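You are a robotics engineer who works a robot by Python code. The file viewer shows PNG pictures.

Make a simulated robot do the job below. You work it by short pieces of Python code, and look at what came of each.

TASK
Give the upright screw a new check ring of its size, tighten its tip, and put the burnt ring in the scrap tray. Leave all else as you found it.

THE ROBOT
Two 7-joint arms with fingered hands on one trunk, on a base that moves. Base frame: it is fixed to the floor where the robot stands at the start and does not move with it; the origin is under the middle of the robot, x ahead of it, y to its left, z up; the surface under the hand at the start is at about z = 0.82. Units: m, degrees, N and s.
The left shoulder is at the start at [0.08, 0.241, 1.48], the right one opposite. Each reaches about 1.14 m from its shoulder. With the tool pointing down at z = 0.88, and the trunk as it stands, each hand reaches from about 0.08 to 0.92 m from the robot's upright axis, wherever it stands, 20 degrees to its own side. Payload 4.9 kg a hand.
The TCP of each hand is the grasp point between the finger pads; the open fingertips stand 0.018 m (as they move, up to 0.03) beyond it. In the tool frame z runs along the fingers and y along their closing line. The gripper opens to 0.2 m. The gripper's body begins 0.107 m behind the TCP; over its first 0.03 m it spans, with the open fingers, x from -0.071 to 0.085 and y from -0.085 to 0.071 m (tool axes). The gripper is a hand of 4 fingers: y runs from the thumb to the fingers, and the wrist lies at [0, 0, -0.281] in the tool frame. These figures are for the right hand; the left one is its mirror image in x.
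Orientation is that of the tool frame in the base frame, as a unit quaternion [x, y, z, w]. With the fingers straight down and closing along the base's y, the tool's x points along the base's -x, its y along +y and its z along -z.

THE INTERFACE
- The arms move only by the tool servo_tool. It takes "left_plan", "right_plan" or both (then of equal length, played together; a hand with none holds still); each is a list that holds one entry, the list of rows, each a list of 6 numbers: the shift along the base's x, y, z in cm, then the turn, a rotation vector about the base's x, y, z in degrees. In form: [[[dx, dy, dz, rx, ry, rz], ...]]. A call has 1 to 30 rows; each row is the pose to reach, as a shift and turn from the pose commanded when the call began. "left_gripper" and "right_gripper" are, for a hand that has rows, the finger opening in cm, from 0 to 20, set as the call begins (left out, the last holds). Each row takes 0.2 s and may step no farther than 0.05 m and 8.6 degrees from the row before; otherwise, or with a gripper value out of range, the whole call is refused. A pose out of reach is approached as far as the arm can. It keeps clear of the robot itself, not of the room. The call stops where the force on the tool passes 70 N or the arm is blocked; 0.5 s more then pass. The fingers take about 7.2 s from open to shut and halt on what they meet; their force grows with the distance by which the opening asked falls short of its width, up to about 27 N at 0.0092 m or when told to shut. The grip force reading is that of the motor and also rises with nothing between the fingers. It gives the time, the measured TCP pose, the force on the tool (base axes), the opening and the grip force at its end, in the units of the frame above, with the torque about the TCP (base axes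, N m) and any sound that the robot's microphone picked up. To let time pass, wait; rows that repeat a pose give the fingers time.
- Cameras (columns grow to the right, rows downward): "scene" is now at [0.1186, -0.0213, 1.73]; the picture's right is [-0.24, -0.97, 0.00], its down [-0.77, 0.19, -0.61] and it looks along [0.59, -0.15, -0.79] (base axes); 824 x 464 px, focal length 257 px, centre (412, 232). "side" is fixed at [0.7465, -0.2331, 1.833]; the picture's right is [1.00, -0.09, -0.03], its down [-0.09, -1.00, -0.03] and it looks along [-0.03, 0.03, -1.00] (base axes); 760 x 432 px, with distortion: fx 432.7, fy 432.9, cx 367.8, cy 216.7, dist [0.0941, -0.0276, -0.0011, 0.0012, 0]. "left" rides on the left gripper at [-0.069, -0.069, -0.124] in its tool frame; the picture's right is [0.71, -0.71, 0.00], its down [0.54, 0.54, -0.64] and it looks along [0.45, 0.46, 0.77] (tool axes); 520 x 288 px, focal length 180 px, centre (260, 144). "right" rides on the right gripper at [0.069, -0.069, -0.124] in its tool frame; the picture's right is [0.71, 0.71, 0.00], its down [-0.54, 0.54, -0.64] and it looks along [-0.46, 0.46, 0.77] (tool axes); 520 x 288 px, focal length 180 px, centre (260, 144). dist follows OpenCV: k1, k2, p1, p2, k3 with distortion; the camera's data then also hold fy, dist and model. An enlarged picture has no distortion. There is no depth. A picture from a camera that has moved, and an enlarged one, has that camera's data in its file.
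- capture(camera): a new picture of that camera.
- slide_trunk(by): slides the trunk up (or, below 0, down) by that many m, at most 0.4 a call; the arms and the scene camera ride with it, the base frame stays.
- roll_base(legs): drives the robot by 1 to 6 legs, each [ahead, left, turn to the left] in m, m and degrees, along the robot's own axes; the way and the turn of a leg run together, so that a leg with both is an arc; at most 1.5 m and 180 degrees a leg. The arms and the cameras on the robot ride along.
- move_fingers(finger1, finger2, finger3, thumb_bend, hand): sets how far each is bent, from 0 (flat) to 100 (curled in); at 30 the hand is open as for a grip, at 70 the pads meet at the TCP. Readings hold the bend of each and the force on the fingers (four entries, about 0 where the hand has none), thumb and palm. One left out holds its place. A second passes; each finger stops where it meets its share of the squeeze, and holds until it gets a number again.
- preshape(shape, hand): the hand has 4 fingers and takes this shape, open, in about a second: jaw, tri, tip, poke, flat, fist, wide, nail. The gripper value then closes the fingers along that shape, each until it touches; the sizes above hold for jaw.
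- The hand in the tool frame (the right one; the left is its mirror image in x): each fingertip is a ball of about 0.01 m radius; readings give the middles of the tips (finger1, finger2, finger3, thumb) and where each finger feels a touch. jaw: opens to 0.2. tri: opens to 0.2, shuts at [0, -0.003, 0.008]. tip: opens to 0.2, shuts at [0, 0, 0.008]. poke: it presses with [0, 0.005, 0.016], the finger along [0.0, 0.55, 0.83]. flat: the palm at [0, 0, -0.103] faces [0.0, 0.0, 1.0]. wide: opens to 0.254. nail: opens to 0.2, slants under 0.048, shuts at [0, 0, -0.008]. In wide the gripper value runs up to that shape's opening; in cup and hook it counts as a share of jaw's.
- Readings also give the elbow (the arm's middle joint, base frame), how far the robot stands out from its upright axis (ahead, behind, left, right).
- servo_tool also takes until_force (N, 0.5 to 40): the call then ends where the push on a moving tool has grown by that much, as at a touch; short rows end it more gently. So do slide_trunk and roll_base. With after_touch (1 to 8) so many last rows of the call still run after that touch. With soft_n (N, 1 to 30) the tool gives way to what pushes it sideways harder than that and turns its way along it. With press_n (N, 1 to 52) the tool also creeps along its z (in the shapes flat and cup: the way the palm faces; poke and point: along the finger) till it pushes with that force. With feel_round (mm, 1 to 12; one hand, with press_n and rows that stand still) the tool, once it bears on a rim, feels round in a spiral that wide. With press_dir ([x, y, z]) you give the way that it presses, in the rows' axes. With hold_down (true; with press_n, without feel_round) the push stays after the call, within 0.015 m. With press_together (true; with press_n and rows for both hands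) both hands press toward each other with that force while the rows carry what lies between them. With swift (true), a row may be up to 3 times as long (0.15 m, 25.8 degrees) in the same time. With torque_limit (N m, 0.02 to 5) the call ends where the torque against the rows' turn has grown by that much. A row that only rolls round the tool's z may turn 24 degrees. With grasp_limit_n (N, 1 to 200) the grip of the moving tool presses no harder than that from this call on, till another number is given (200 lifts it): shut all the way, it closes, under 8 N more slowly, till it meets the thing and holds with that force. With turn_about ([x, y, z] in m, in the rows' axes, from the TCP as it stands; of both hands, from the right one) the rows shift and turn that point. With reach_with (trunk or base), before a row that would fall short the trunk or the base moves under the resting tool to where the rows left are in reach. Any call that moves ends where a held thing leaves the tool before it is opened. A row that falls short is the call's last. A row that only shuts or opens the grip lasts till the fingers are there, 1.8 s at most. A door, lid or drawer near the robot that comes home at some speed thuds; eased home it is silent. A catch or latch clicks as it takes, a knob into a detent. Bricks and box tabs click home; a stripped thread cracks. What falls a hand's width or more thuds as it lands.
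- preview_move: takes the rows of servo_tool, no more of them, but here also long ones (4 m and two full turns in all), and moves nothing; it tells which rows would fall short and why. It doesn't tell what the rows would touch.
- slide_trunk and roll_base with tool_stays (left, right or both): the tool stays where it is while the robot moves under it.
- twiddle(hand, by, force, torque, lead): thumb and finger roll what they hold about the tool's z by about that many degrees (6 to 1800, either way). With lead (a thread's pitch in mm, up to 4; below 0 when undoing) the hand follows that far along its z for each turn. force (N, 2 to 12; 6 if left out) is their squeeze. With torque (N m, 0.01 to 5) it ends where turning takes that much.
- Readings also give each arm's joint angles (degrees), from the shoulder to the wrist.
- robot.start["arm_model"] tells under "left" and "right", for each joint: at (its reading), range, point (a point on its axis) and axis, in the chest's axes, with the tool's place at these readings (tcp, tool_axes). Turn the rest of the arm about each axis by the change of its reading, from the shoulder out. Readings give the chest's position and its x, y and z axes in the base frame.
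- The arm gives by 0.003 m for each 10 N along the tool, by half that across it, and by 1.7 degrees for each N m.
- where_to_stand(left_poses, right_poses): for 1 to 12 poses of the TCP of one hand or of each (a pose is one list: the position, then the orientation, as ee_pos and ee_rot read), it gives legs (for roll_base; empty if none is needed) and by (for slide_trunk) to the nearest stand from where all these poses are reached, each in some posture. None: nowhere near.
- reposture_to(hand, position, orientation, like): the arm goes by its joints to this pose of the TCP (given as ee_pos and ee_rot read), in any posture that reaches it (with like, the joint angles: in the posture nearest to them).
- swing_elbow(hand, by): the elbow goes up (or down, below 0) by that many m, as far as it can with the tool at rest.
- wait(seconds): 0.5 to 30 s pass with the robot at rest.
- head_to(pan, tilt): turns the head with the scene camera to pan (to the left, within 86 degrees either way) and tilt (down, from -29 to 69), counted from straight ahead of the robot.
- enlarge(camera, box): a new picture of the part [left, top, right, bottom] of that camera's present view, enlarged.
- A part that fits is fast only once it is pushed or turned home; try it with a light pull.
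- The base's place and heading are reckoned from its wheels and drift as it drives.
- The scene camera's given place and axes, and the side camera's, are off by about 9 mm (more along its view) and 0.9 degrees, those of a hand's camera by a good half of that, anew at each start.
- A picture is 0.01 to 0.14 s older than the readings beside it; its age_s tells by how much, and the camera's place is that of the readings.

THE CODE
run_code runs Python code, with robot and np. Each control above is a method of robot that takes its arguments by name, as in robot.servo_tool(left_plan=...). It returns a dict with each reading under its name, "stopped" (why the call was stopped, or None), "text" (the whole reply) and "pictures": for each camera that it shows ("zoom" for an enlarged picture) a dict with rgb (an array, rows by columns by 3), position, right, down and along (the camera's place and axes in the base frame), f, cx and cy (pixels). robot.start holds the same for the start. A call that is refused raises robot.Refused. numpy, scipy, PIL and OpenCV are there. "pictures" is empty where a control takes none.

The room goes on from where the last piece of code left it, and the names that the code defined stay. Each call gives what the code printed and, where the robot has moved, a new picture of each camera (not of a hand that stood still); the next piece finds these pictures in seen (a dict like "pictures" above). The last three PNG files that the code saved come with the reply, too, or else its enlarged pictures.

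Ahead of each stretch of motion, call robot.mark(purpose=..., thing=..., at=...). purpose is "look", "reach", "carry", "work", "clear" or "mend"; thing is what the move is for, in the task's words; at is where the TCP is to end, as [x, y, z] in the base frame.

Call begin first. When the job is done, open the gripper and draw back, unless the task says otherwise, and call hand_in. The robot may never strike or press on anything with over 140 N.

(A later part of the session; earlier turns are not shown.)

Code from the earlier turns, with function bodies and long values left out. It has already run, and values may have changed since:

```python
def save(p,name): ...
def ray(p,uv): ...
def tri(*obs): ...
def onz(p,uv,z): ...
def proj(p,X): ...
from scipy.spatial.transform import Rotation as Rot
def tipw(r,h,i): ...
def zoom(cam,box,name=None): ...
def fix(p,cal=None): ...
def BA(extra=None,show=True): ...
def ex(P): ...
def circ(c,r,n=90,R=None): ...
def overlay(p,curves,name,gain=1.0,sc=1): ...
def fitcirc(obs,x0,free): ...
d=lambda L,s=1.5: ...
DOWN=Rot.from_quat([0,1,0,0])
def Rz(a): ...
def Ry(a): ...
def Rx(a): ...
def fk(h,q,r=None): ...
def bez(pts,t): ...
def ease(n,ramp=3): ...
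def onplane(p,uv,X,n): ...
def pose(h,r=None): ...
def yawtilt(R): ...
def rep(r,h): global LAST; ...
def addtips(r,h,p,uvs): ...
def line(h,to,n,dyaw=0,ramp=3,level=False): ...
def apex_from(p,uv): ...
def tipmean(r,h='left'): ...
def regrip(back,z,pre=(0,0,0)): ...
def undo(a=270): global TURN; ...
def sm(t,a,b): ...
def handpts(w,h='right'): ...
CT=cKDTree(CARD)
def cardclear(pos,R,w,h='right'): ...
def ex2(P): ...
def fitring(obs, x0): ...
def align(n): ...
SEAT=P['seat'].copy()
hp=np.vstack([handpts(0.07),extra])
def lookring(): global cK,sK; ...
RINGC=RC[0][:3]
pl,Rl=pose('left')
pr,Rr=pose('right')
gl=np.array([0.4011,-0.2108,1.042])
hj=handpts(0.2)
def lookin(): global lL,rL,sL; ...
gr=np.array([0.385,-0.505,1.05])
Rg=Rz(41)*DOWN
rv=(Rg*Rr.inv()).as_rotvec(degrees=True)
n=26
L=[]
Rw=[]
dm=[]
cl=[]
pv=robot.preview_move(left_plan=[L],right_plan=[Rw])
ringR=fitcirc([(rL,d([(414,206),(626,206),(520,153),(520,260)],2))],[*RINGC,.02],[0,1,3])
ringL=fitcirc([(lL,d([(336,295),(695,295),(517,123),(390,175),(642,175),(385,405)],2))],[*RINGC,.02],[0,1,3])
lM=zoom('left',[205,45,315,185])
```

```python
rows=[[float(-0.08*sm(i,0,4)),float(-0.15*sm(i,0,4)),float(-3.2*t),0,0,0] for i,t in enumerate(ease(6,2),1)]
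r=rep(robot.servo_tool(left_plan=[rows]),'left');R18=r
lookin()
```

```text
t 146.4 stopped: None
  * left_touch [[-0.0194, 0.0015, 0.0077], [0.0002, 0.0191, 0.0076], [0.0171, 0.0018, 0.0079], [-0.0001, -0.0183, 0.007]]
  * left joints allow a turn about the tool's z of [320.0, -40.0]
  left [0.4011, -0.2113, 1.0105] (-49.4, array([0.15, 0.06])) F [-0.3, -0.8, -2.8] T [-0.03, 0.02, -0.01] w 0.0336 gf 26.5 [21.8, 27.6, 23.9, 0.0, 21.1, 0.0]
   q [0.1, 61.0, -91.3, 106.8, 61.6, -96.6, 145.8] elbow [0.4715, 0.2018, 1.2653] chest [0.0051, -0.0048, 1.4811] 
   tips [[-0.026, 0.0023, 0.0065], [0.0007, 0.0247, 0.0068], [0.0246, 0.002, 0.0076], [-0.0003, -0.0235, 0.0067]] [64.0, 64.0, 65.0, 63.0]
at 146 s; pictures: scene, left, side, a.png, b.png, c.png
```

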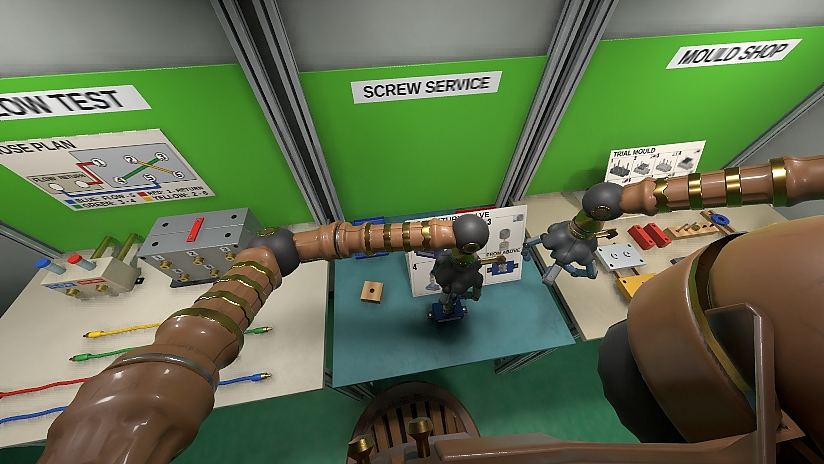

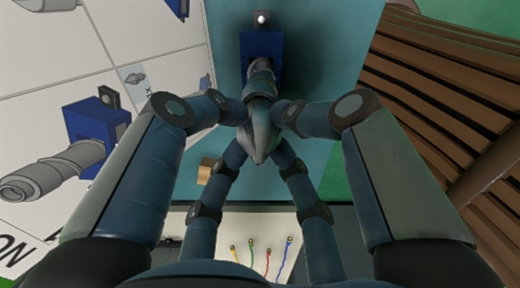

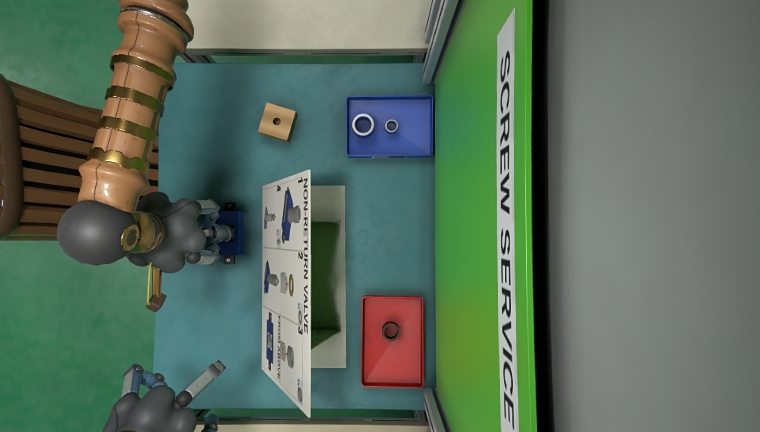

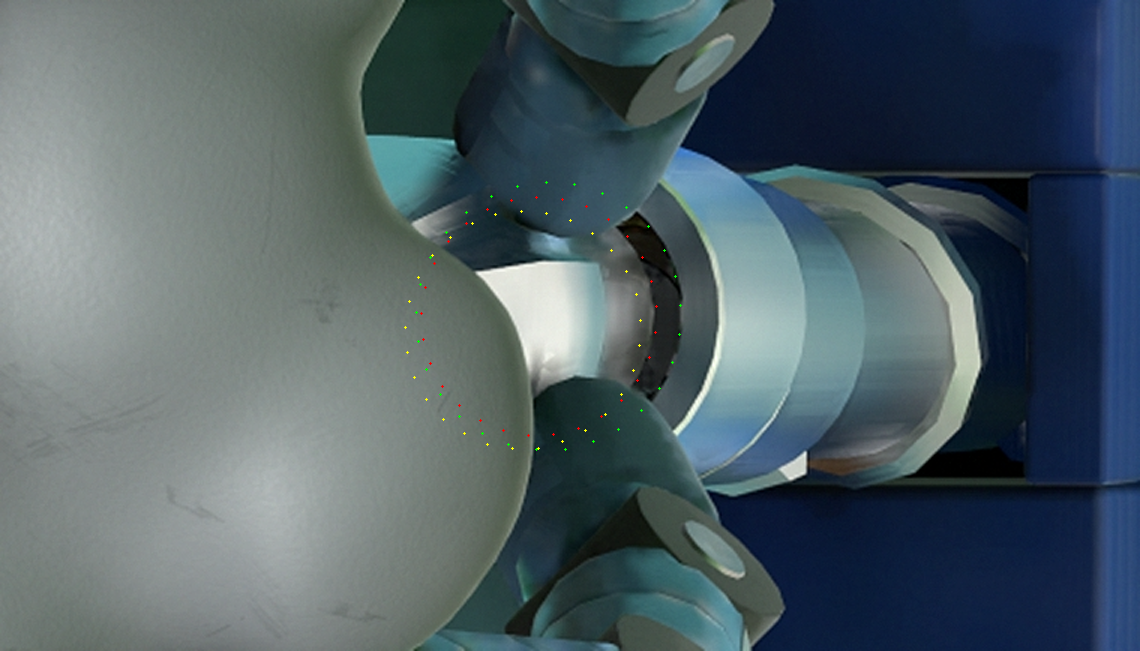

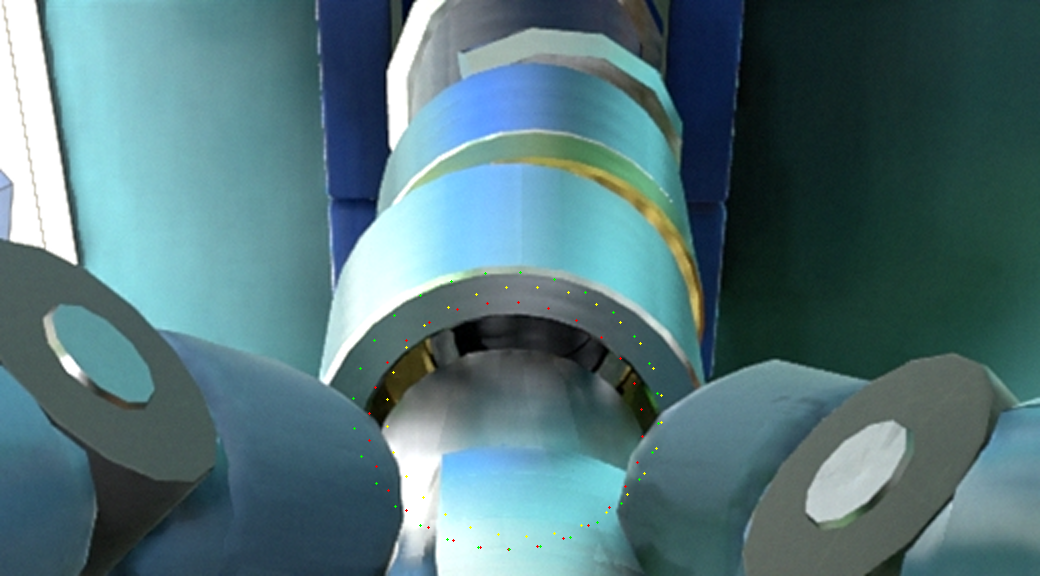

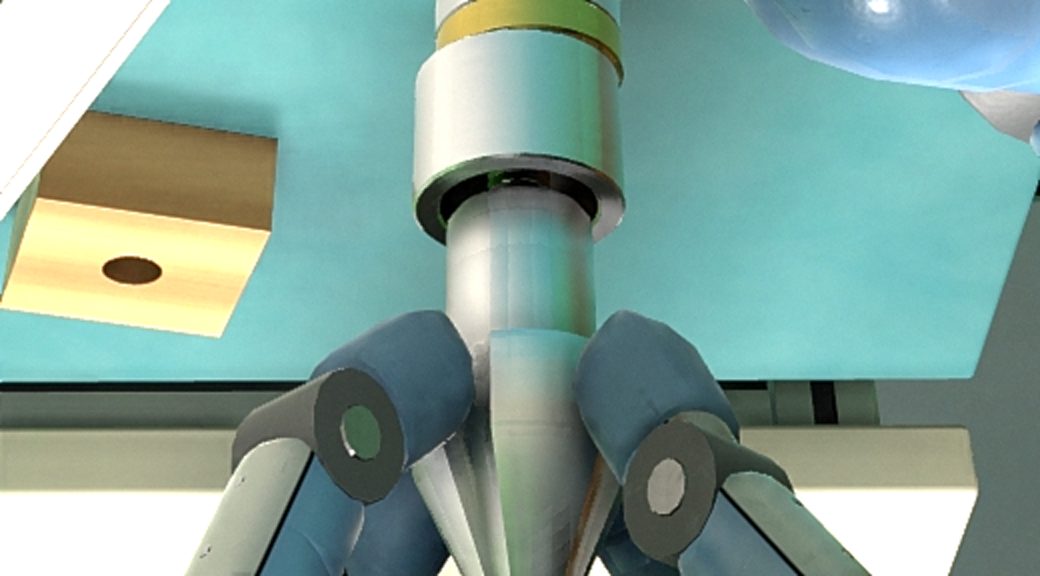

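```python
rows=[[0,0,-0.3,0,0,0],[0,0,-0.6,0,0,0],[-0.02,-0.02,-0.9,0,0,0],[-0.06,-0.05,-1.2,0,0,0],[-0.11,-0.09,-1.45,0,0,0],[-0.14,-0.11,-1.65,0,0,0]]+[[-0.14,-0.11,-z,0,0,0] for z in (1.8,1.95,2.1,2.25,2.4)]
r=rep(robot.servo_tool(left_plan=[rows],until_force=4.0),'left');R19=r
lookin()
s3=zoom('side',[188,218,238,248]);overlay(s3,[],'a.png',1.7,1.5)
```

```text
t 149.2 stopped: stopped in row 11 (left hand): the force on the tool changed by as much as was asked; the commanded pose now lies on the row's line, as far along as the tool got
  * left_touch [[-0.0199, 0.0016, 0.0067], [-0.0002, 0.0191, 0.0072], [0.0173, 0.0027, 0.008], [0.0004, -0.0185, 0.0072]]
  * left joints allow a turn about the tool's z of [320.0, -40.0]
  * stopped in row 11 (left hand) the force on the tool changed by as much as was asked; the commanded pose now lies on the row's line, as far along as the tool got
  left [0.3982, -0.2125, 0.9906] (-49.5, array([0.2 , 0.16])) F [-2.3, -0.3, -3.5] T [0.02, 0.05, 0.02] w 0.0338 gf 26.8 [21.7, 27.4, 24.3, 0.0, 21.5, 0.0]
   q [0.1, 59.5, -92.4, 105.5, 59.9, -95.5, 145.0] elbow [0.4632, 0.2001, 1.2525] chest [0.0049, -0.0048, 1.481] 
   tips [[-0.026, 0.0023, 0.0065], [0.0007, 0.0247, 0.0068], [0.0242, 0.0004, 0.0075], [0.0001, -0.0255, 0.0068]] [64.0, 64.0, 65.0, 63.0]
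at 149 s; pictures: scene, left, side, b.png, c.png, a.png
```

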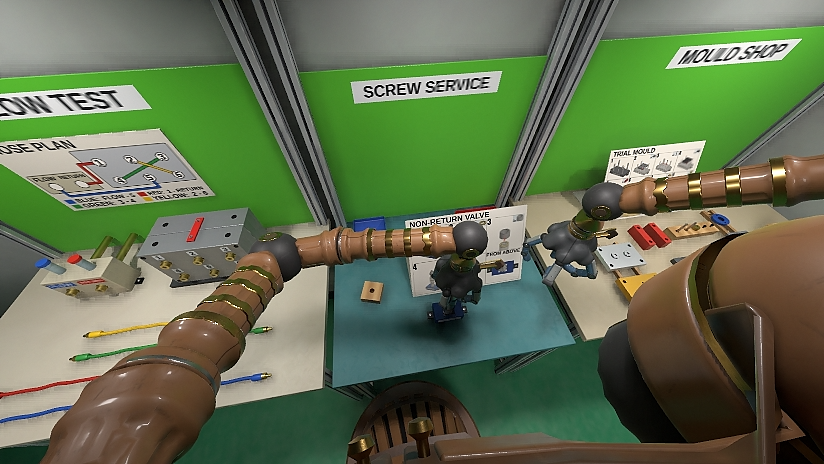

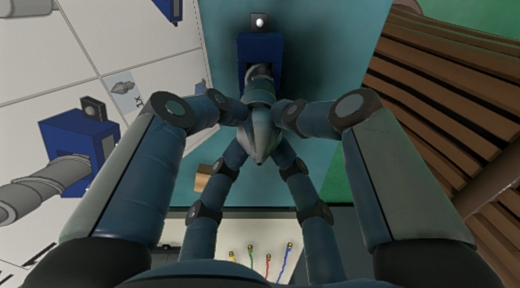

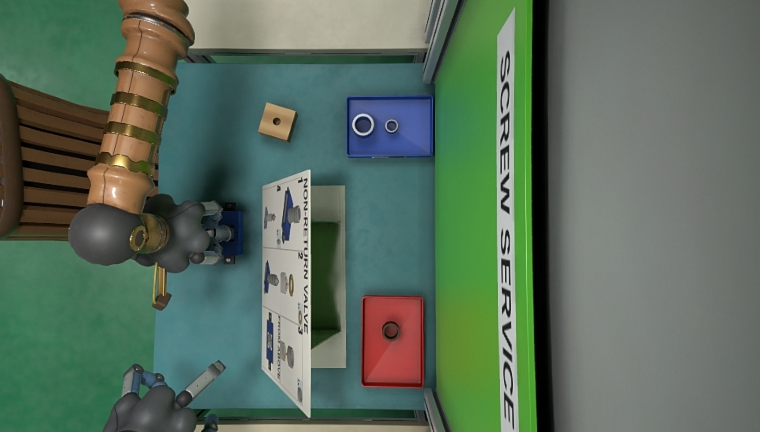

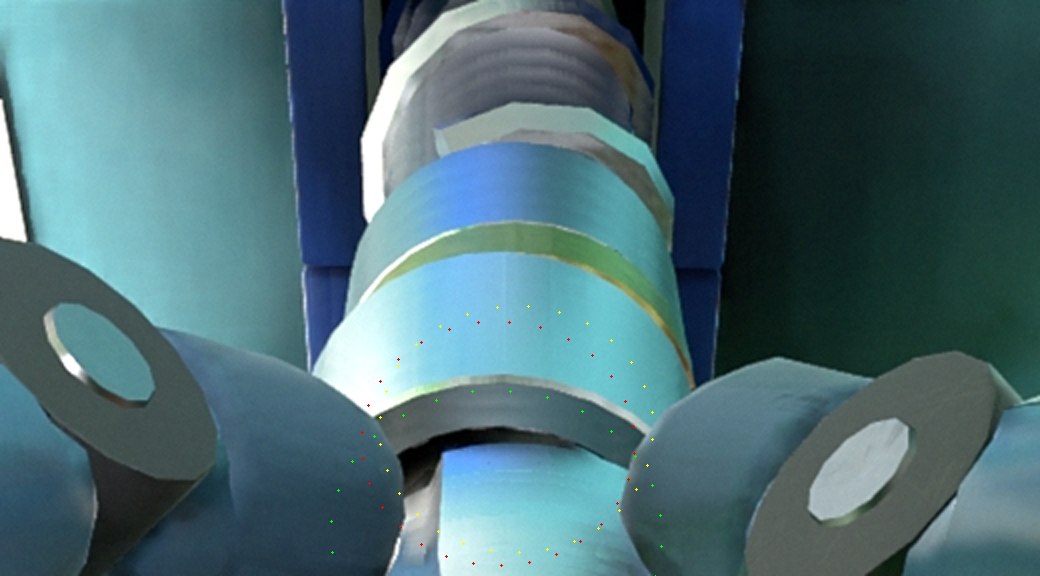

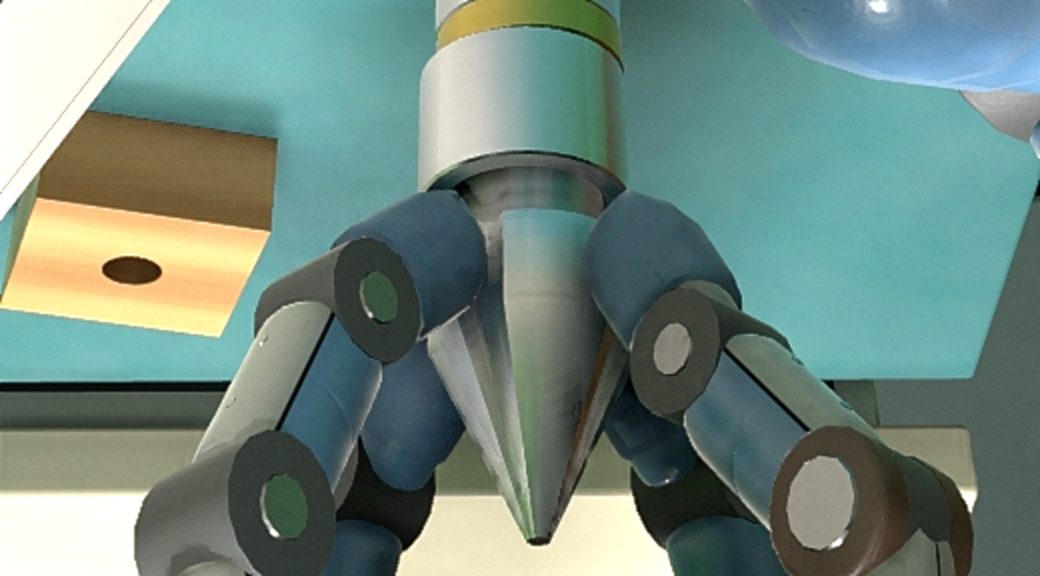

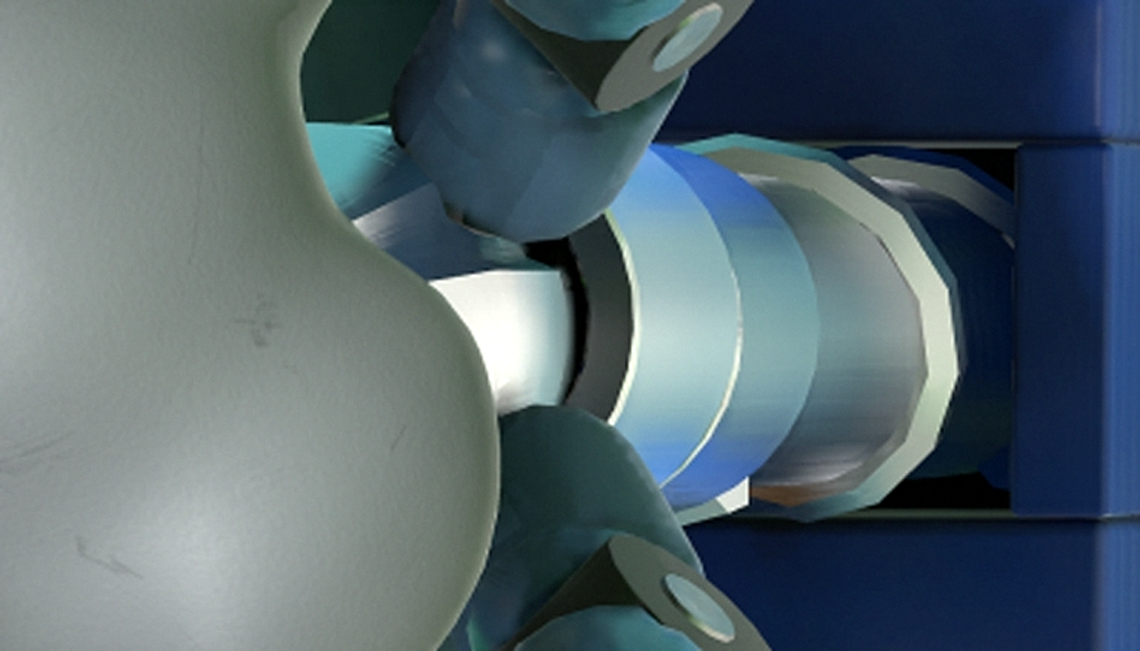

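```python
robot.mark(purpose='work',thing='tip of the screw',at=[0.3997,-0.2135,0.9845])
IN=0
def doup(a=270,lim=0.4,n=16):
    global IN
    y0=yawtilt(pose('left')[1])[0]
    rows=[[0,0,0,0,0,float(-a*s)] for s in ease(n,1)]
    r=rep(robot.servo_tool(left_plan=[rows],torque_limit=lim,press_n=2.0,press_dir=[0,0,-1]),'left')
    IN+=(y0-yawtilt(pose('left')[1])[0]+5)%360-5
    print(tipmean(r),IN);return r
def look2():
    global s3,rL
    s3=zoom('side',[188,218,238,248]);overlay(s3,[],'a.png',1.7,1.5)
    rL=zoom('right',[222,199,302,247]);overlay(rL,[],'b.png',1.8,2)
r=doup(270,0.4,18);look2()
```

```text
t 153.7 stopped: None
  * left_touch [[-0.0195, 0.0011, 0.0078], [-0.0005, 0.0188, 0.0069], [0.0163, 0.0014, 0.0075], [0.0002, -0.0171, 0.0075]]
  * left joints allow a turn about the tool's z of [50.0, -310.0]
  left [0.3984, -0.2142, 0.9886] (40.2, array([-0.29,  0.14])) F [0.5, -4.0, -4.0] T [-0.09, 0.01, 0.05] w 0.034 gf 27.8 [21.4, 26.0, 24.2, 0.1, 22.2, 0.0]
   q [-4.9, 82.0, -110.5, 105.6, 75.6, -72.6, -115.5] elbow [0.5166, 0.1653, 1.4037] chest [0.0049, -0.0062, 1.48] 
   tips [[-0.0262, 0.0007, 0.007], [0.0007, 0.0247, 0.0068], [0.0242, 0.0004, 0.0075], [0.0001, -0.0255, 0.0068]] [64.0, 64.0, 65.0, 63.0]
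[ 0.3986 -0.214   0.9816] 270.3
at 154 s; pictures: scene, left, side, a.png, b.png
```

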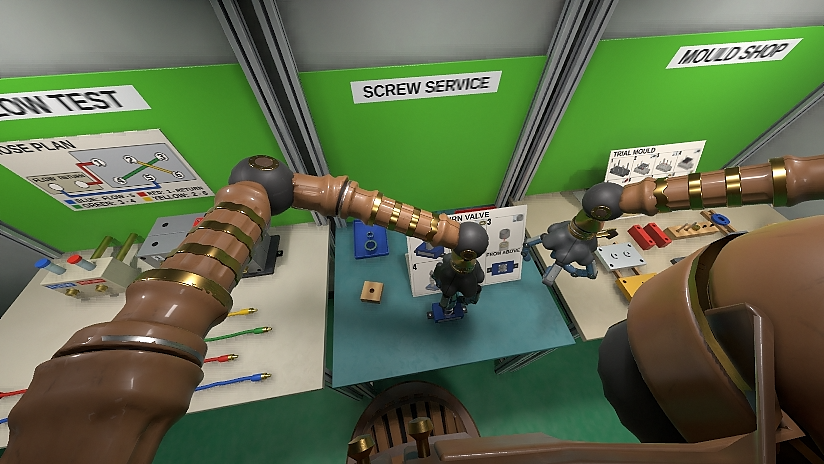

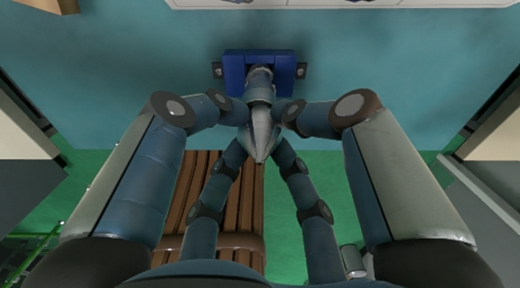

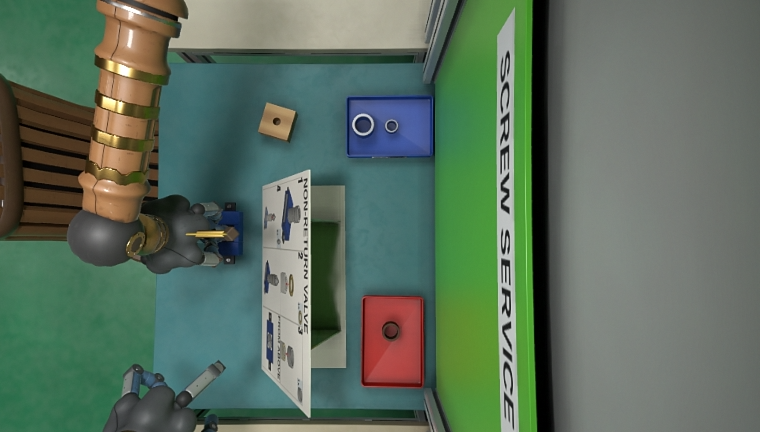

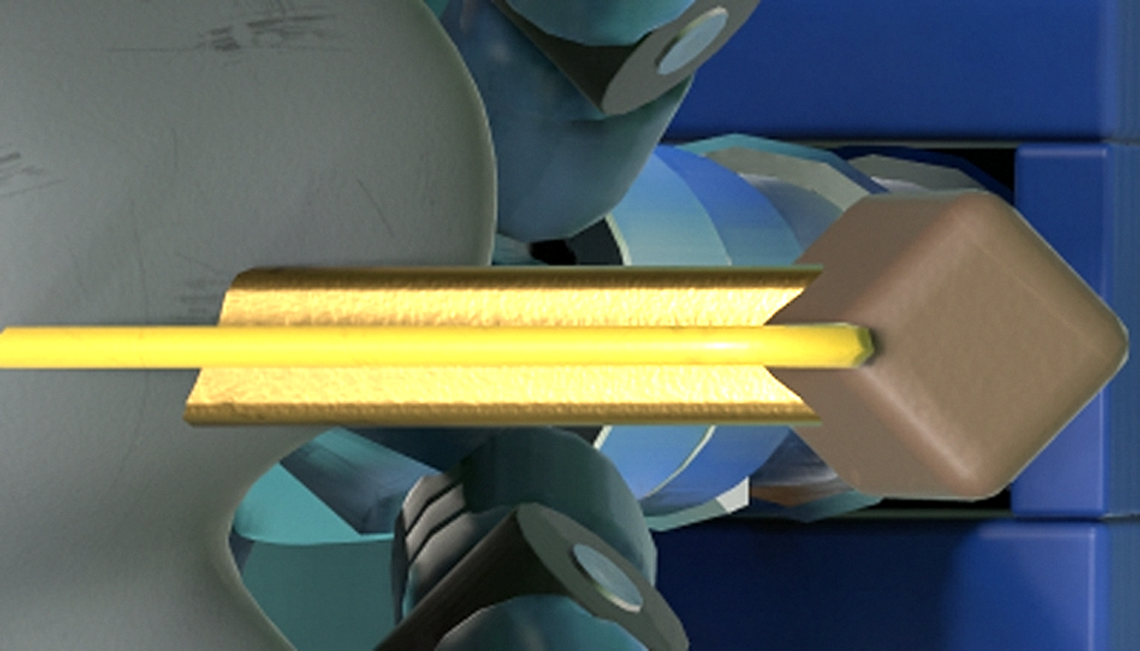

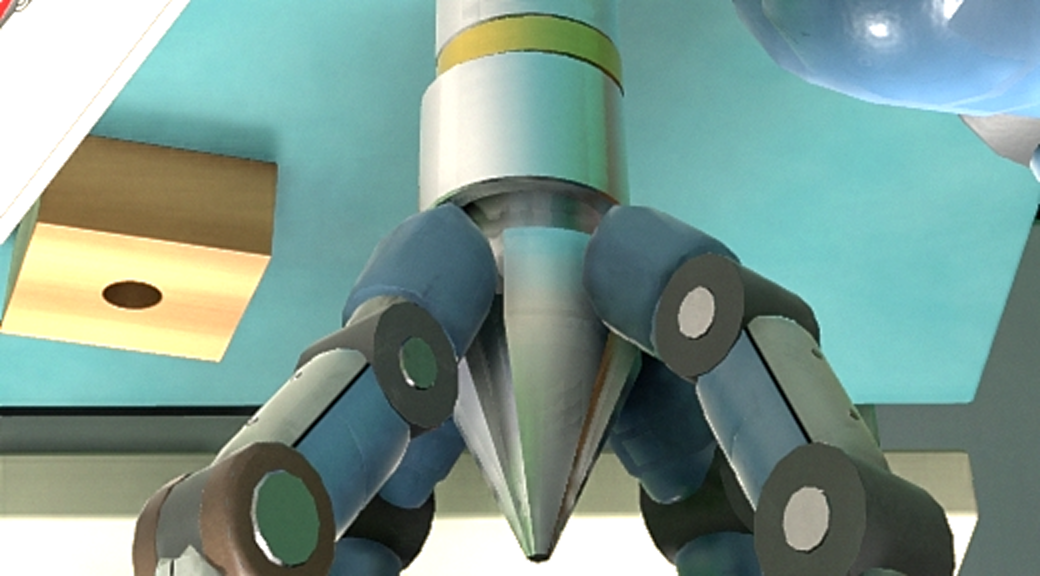

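```python
def regrip(back,z,pre=(0,0,0)):
    rows=[[*pre,0,0,0]]+[[*pre,0,0,float(back*s)] for s in ease(int(np.ceil(abs(back)/23))+1,1)]
    if any(pre): rows=[rows[0]]+rows
    r=rep(robot.servo_tool(left_plan=[rows],left_gripper=5.0),'left')
    e=(np.array([0.3993,-0.2138,z])-r['left_ee_pos'])*100
    e=np.where(np.abs(e)>0.08,e-0.06*np.sign(e),0)*0.8
    r=rep(robot.servo_tool(left_plan=[[[*map(float,e),0,0,0]]*(4 if np.any(e) else 1)],left_gripper=0),'left')
    print(tipmean(r));return r
for back in (280,305):
    r=regrip(back,0.9845+(1440-IN)/360*0.0015)
    if r['stopped'] or not(r['left_grip_force']>10 and r['left_grip_width']>0.03): break
    r=doup(305,0.4,16)
    if r['stopped']: break
look2()
```

```text
t 158.0 stopped: None
  * left joints allow a turn about the tool's z of [330.0, -30.0]
  left [0.3991, -0.2137, 0.9893] (-39.4, array([0.19, 0.18])) F [0.1, 0.5, 0.1] T [-0.01, 0.0, -0.01] w 0.0517 gf 0.1 [0.0, 0.0, 0.0, 0.1, 0.0, 0.0]
   q [-0.4, 49.1, -83.5, 105.3, 50.9, -104.5, 148.6] elbow [0.4217, 0.1978, 1.1941] chest [0.0047, -0.0041, 1.4802] 
   tips [[-0.0355, 0.0002, 0.0075], [0.0003, 0.0357, 0.0086], [0.0349, 0.0001, 0.0074], [0.0002, -0.0349, 0.0079]] [60.0, 60.0, 60.0, 59.0]
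t 159.7 stopped: None
  * left_mean force [0.31, 0.04, 0.11]
  * left_touch [[-0.0205, 0.001, 0.0076], [0.0014, 0.0185, 0.0081], [0.0161, -0.0008, 0.0064], [-0.0009, -0.0184, 0.0074]]
  * right_mean force [-0.22, -0.04, 0.15]
  * left joints allow a turn about the tool's z of [330.0, -30.0]
  left [0.3987, -0.2134, 0.9897] (-39.5, array([0.19, 0.18])) F [1.2, 0.9, 1.5] T [0.02, -0.01, -0.02] w 0.0345 gf 21.8 [17.0, 17.4, 16.5, 0.1, 16.3, 0.0]
   q [-0.3, 49.1, -83.6, 105.4, 50.9, -104.5, 148.5] elbow [0.4207, 0.1969, 1.1907] chest [0.0048, -0.0041, 1.4802] 
   tips [[-0.0269, 0.0004, 0.0071], [-0.0001, 0.026, 0.0076], [0.0239, -0.0001, 0.0065], [-0.0012, -0.0245, 0.0068]] [64.0, 64.0, 65.0, 63.0]
[ 0.3998 -0.2138  0.9827]
t 164.5 stopped: None
  * left_touch [[-0.0196, 0.0003, 0.0067], [0.0007, 0.019, 0.0069], [0.0167, -0.0005, 0.0064], [-0.0003, -0.0182, 0.0066]]
  * left joints allow a turn about the tool's z of [30.0, -340.0]
  left [0.3993, -0.2146, 0.9873] (15.2, array([-0.17,  0.44])) F [1.0, -3.7, 1.8] T [-0.05, -0.01, 0.01] w 0.0346 gf 26.7 [25.8, 23.6, 22.7, 0.0, 26.0, 0.1]
   q [-4.3, 80.5, -109.7, 105.6, 74.5, -73.5, -141.0] elbow [0.5142, 0.1721, 1.3944] chest [0.0051, -0.0063, 1.4802] 
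   tips [[-0.0259, 0.0004, 0.0073], [-0.0002, 0.0251, 0.007], [0.0239, -0.0001, 0.0065], [0.0005, -0.0239, 0.0072]] [64.0, 64.0, 65.0, 63.0]
[ 0.3996 -0.2142  0.9803] 575.6
t 169.1 stopped: None
  * left joints allow a turn about the tool's z of [330.0, -30.0]
  left [0.3991, -0.2127, 0.9871] (-39.4, array([0.08, 0.22])) F [-0.1, 0.1, -0.4] T [-0.04, 0.02, 0.0] w 0.0507 gf 0.0 [0.0, 0.0, 0.0, 0.1, 0.1, 0.0]
   q [-1.4, 43.8, -78.5, 105.2, 45.8, -108.5, 144.8] elbow [0.3944, 0.1934, 1.1618] chest [0.0059, -0.0041, 1.4801] 
   tips [[-0.0351, 0.0003, 0.0082], [0.0001, 0.0343, 0.0081], [0.0335, 0.0003, 0.0078], [-0.0001, -0.0347, 0.0078]] [60.0, 60.0, 60.0, 60.0]
t 171.0 stopped: None
  * left_mean force [0.27, -0.42, 0.02]
  * left_touch [[-0.0189, 0.0021, 0.007], [0.0012, 0.0198, 0.0085], [0.0192, -0.0009, 0.0074], [-0.0014, -0.0186, 0.0075]]
  * right_mean force [-0.3, -0.11, -0.07]
  * left joints allow a turn about the tool's z of [330.0, -30.0]
  left [0.3994, -0.2134, 0.9851] (-39.5, array([0.04, 0.11])) F [-0.5, 0.9, 0.0] T [0.01, 0.0, -0.05] w 0.0331 gf 19.2 [14.6, 17.8, 15.4, 0.0, 17.3, 0.0]
   q [-1.6, 43.9, -78.5, 105.1, 45.7, -108.5, 144.6] elbow [0.3923, 0.1891, 1.1639] chest [0.0058, -0.0042, 1.4801] 
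   tips [[-0.0264, -0.0001, 0.0064], [-0.0002, 0.0264, 0.0081], [0.0244, -0.0004, 0.0074], [0.0003, -0.0254, 0.0081]] [64.0, 64.0, 64.0, 64.0]
[ 0.3998 -0.2136  0.9776]
t 175.8 stopped: None
  * left_touch [[-0.0194, 0.0018, 0.0057], [-0.0005, 0.0193, 0.0079], [0.0185, -0.0011, 0.0068], [-0.0011, -0.0181, 0.0068]]
  * left joints allow a turn about the tool's z of [30.0, -340.0]
  left [0.3991, -0.2146, 0.9827] (15.3, array([-0.11, -0.02])) F [3.2, -0.6, 3.0] T [0.0, 0.02, -0.02] w 0.033 gf 26.9 [24.6, 26.0, 22.9, 0.0, 26.8, 0.0]
   q [-4.0, 78.8, -108.3, 105.0, 73.5, -75.7, -141.7] elbow [0.5089, 0.1702, 1.3798] chest [0.0058, -0.0042, 1.4793] 
   tips [[-0.0252, -0.0005, 0.0068], [-0.0002, 0.0264, 0.0081], [0.0244, -0.0004, 0.0074], [0.0003, -0.0241, 0.0063]] [64.0, 64.0, 64.0, 63.0]
[ 0.3992 -0.2142  0.9756] 880.8
at 176 s; pictures: scene, left, side, a.png, b.png
```

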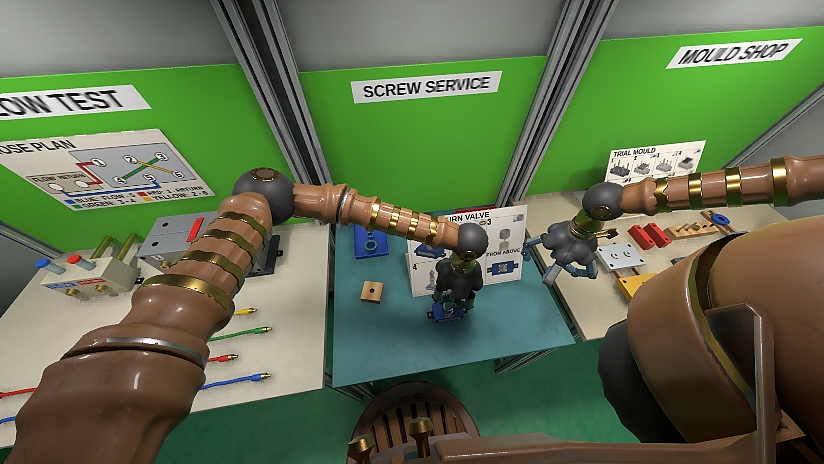

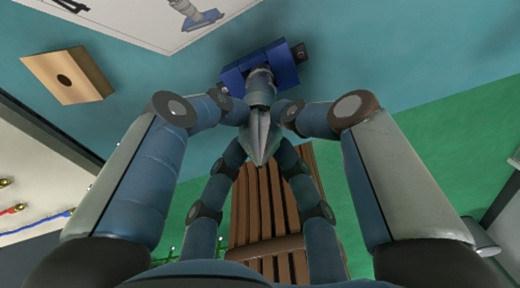

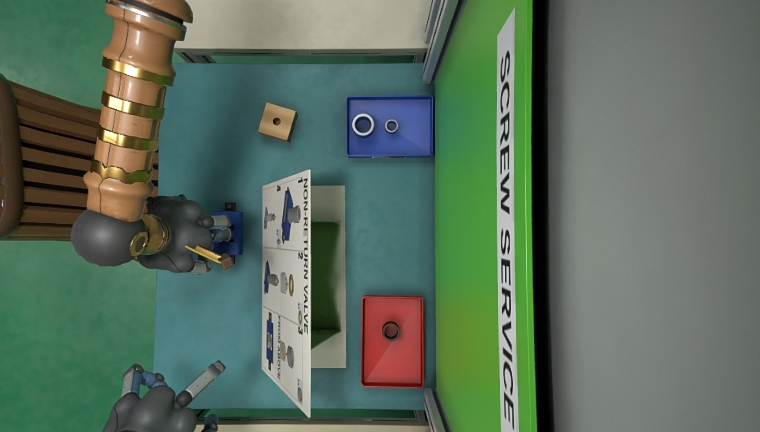

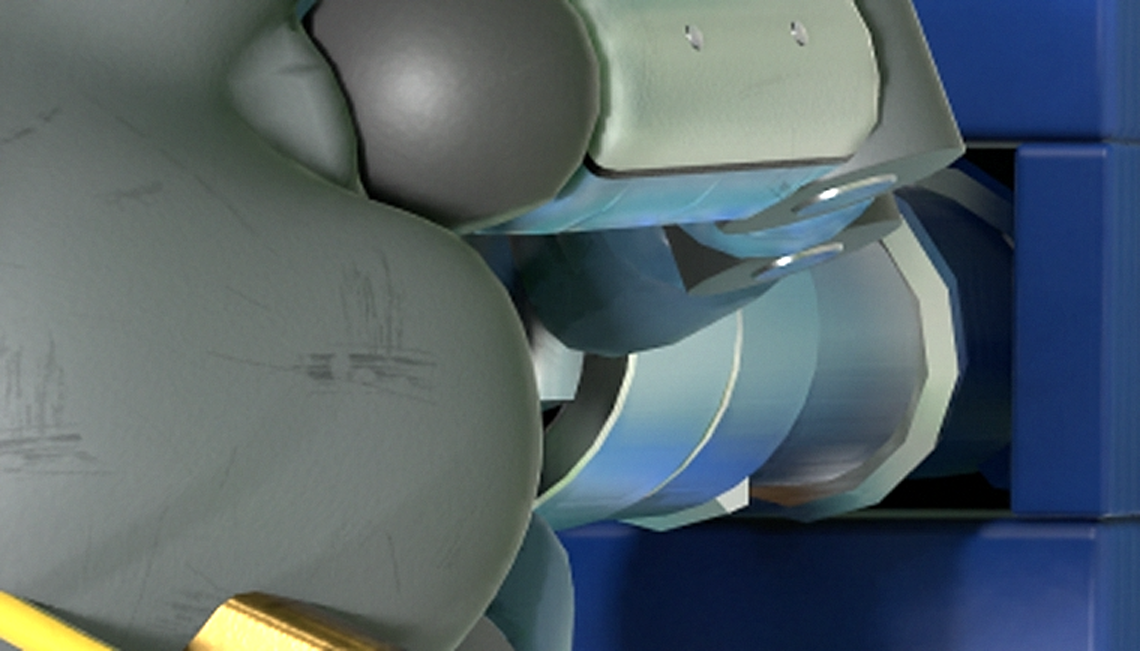

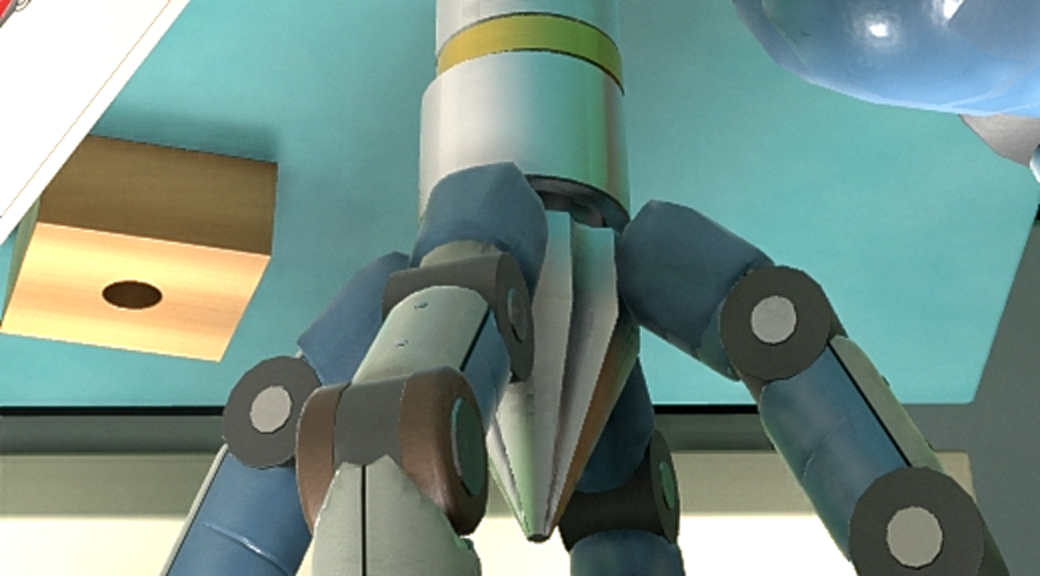

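```python
r=regrip(305,0.9868,(0,0,0.28))
if not r['stopped'] and r['left_grip_force']>10 and r['left_grip_width']>0.03:
    r=doup(305,0.4,16)
    if not r['stopped']:
        r=regrip(305,0.9856,(0,0,0.1))
look2()
lN=zoom('left',[205,85,315,185]);overlay(lN,[],'c.png',1.8,2)
```

```text
t 179.6 stopped: None
  * left joints allow a turn about the tool's z of [330.0, -30.0]
  left [0.3993, -0.2134, 0.9893] (-39.0, array([0.18, 0.18])) F [0.6, 0.1, 0.3] T [0.01, 0.01, 0.0] w 0.0501 gf 0.1 [0.0, 0.0, 0.0, 0.0, 0.1, 0.0]
   q [-2.8, 40.5, -74.3, 105.0, 42.3, -111.2, 142.0] elbow [0.3751, 0.1891, 1.1517] chest [0.0047, -0.005, 1.4811] 
   tips [[-0.0345, 0.0004, 0.008], [0.0003, 0.0344, 0.0091], [0.0338, 0.0001, 0.0078], [-0.0005, -0.0355, 0.0082]] [60.0, 60.0, 60.0, 60.0]
t 180.9 stopped: None
  * left_mean force [0.43, -0.35, 0.09]
  * left_touch [[-0.0189, 0.0003, 0.0067], [0.0014, 0.0192, 0.0083], [0.0189, 0.0003, 0.007], [-0.0002, -0.0189, 0.0081]]
  * right_mean force [0.28, 0.12, 0.22]
  * left joints allow a turn about the tool's z of [330.0, -30.0]
  left [0.4006, -0.2133, 0.9853] (-39.3, array([0.29, 0.14])) F [0.7, -1.2, -0.1] T [-0.04, 0.03, -0.07] w 0.0335 gf 26.6 [21.9, 23.4, 21.8, 0.0, 23.9, 0.1]
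   q [-2.2, 41.8, -76.2, 104.9, 43.6, -109.9, 142.8] elbow [0.3842, 0.1896, 1.1556] chest [0.0046, -0.0055, 1.4809] 
   tips [[-0.0257, 0.0002, 0.0066], [0.0, 0.0261, 0.0076], [0.0256, -0.0004, 0.0072], [-0.0004, -0.0252, 0.0073]] [64.0, 64.0, 64.0, 63.0]
[ 0.4008 -0.2133  0.9781]
t 185.6 stopped: None
  * left_touch [[-0.0193, 0.0005, 0.0067], [0.0015, 0.0202, 0.0074], [0.019, -0.0001, 0.006], [0.0001, -0.018, 0.0074]]
  * left joints allow a turn about the tool's z of [30.0, -340.0]
  left [0.401, -0.2141, 0.984] (15.6, array([-0.36,  0.07])) F [3.1, 4.0, 0.4] T [-0.03, 0.01, 0.03] w 0.0336 gf 26.6 [24.4, 26.7, 23.0, 0.0, 25.1, 0.0]
   q [-3.8, 78.0, -107.9, 105.0, 72.7, -76.3, -141.7] elbow [0.5086, 0.175, 1.3778] chest [0.0056, -0.0043, 1.4803] 
   tips [[-0.0257, 0.0002, 0.0066], [0.0002, 0.0264, 0.007], [0.0264, 0.001, 0.0076], [-0.0005, -0.0248, 0.0068]] [64.0, 64.0, 64.0, 63.0]
[ 0.4008 -0.2135  0.977 ] 1185.9
t 189.5 stopped: None
  * left joints allow a turn about the tool's z of [330.0, -30.0]
  left [0.4005, -0.2137, 0.9847] (-39.2, array([0.25, 0.03])) F [0.8, 0.2, -0.6] T [-0.04, 0.04, -0.01] w 0.0495 gf 0.0 [0.1, 0.1, 0.0, 0.0, 0.0, 0.0]
   q [-3.5, 38.8, -72.7, 104.8, 40.3, -112.1, 140.4] elbow [0.363, 0.1852, 1.142] chest [0.004, -0.0046, 1.4796] 
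   tips [[-0.0351, -0.0007, 0.0074], [-0.0001, 0.0349, 0.0084], [0.0347, 0.0001, 0.0077], [0.0, -0.0347, 0.0074]] [60.0, 60.0, 60.0, 60.0]
t 191.2 stopped: None
  * left_mean force [1.06, -0.56, 0.11]
  * left_touch [[-0.0187, -0.0013, 0.0072], [-0.0004, 0.0198, 0.0085], [0.0191, 0.0007, 0.0062], [0.0012, -0.0182, 0.008]]
  * right_mean force [-0.16, 0.05, -0.41]
  * left joints allow a turn about the tool's z of [330.0, -30.0]
  left [0.4006, -0.2136, 0.984] (-39.2, array([0.29, 0.14])) F [1.7, -0.2, -0.4] T [-0.02, -0.05, 0.01] w 0.0322 gf 19.1 [17.6, 17.0, 16.0, 0.0, 17.2, 0.0]
   q [-2.8, 39.9, -74.3, 104.7, 41.5, -111.0, 141.3] elbow [0.3717, 0.1864, 1.1465] chest [0.0051, -0.0047, 1.4803] 
   tips [[-0.0253, -0.0007, 0.0083], [-0.0003, 0.0258, 0.0078], [0.0258, -0.0003, 0.0062], [-0.0003, -0.0238, 0.0073]] [64.0, 64.0, 64.0, 64.0]
[ 0.4007 -0.2134  0.9766]
at 191 s; pictures: scene, left, side, a.png, b.png, c.png
```

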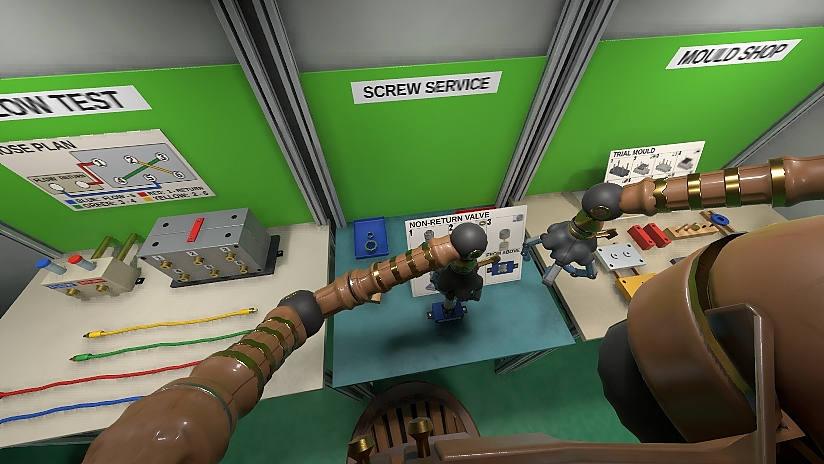

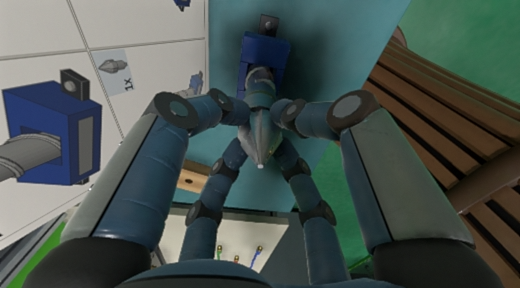

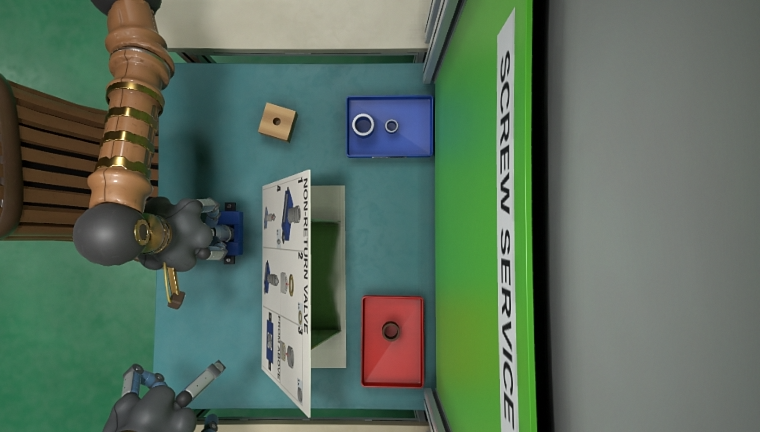

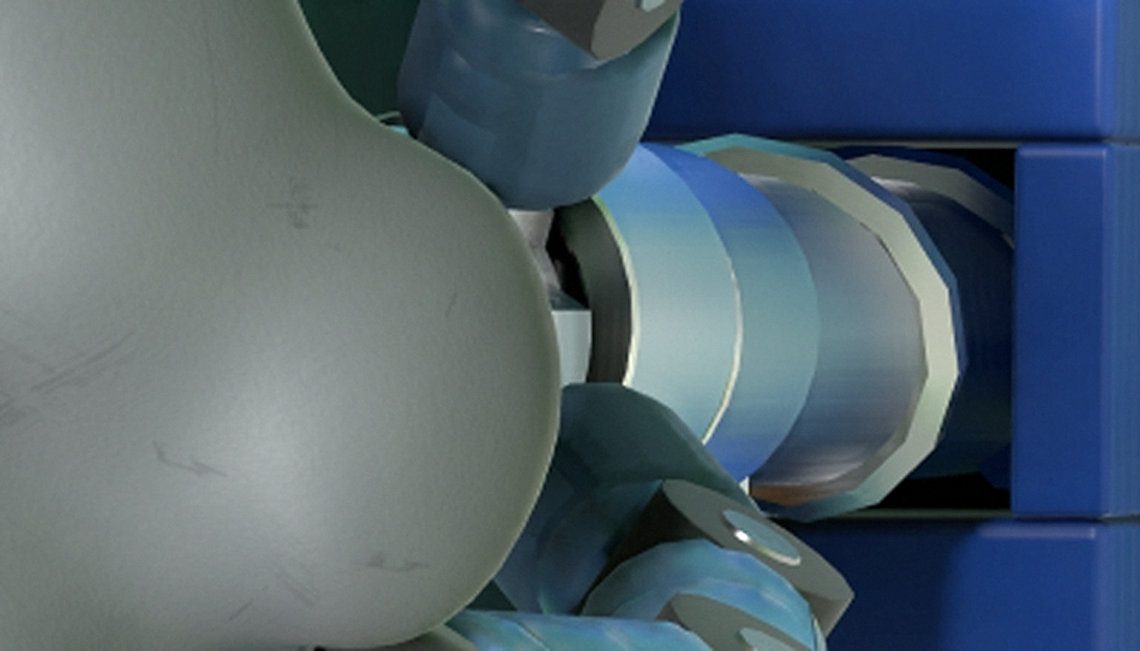

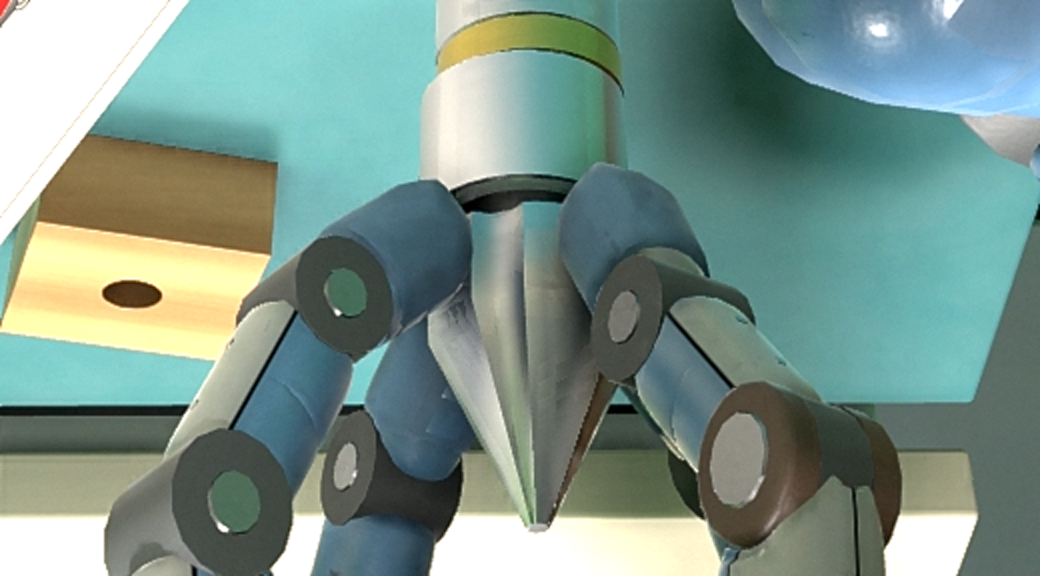

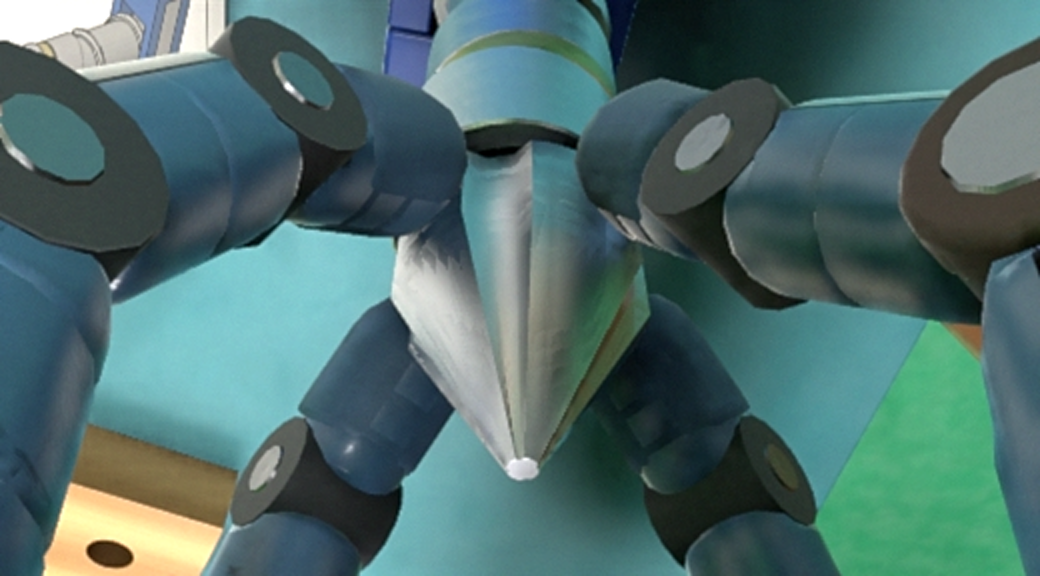

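```python
angs=[12,31,51,71,91,111,131,151,170,187,201,212,220]+list(range(225,305,5))
y0=yawtilt(pose('left')[1])[0]
r=rep(robot.servo_tool(left_plan=[[[0,0,0,0,0,-a] for a in angs]],torque_limit=0.45,press_n=2.0,press_dir=[0,0,-1]),'left')
IN+=(y0-yawtilt(pose('left')[1])[0]+5)%360-5;print(IN)
look2()
lN=zoom('left',[205,85,315,185]);overlay(lN,[],'c.png',1.8,2)
```

```text
t 197.7 stopped: stopped in row 23 (left hand): the torque grew by the amount asked; the commanded pose is now the measured one
  * left_touch [[-0.018, 0.0016, 0.0076], [0.0007, 0.0198, 0.0078], [0.0192, -0.0001, 0.0069], [0.0002, -0.018, 0.0084]]
  * left joints allow a turn about the tool's z of [70.0, -300.0]
  * stopped in row 23 (left hand) the torque grew by the amount asked; the commanded pose is now the measured one
  left [0.4006, -0.213, 0.9824] (54.9, array([-0.04, -0.41])) F [-0.3, 0.6, -0.3] T [0.0, -0.02, 0.27] w 0.0323 gf 27.6 [24.7, 27.6, 25.5, 0.1, 26.7, 0.0]
   q [-2.6, 73.9, -104.7, 104.5, 70.2, -80.6, -104.2] elbow [0.5027, 0.18, 1.3471] chest [0.0052, -0.0046, 1.4803] 
   tips [[-0.0251, 0.0016, 0.0082], [0.0025, 0.0262, 0.0077], [0.0254, -0.0017, 0.0067], [-0.0003, -0.0238, 0.0073]] [64.0, 64.0, 64.0, 64.0]
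1451.8000000000002
at 198 s; pictures: scene, left, side, a.png, b.png, c.png
```

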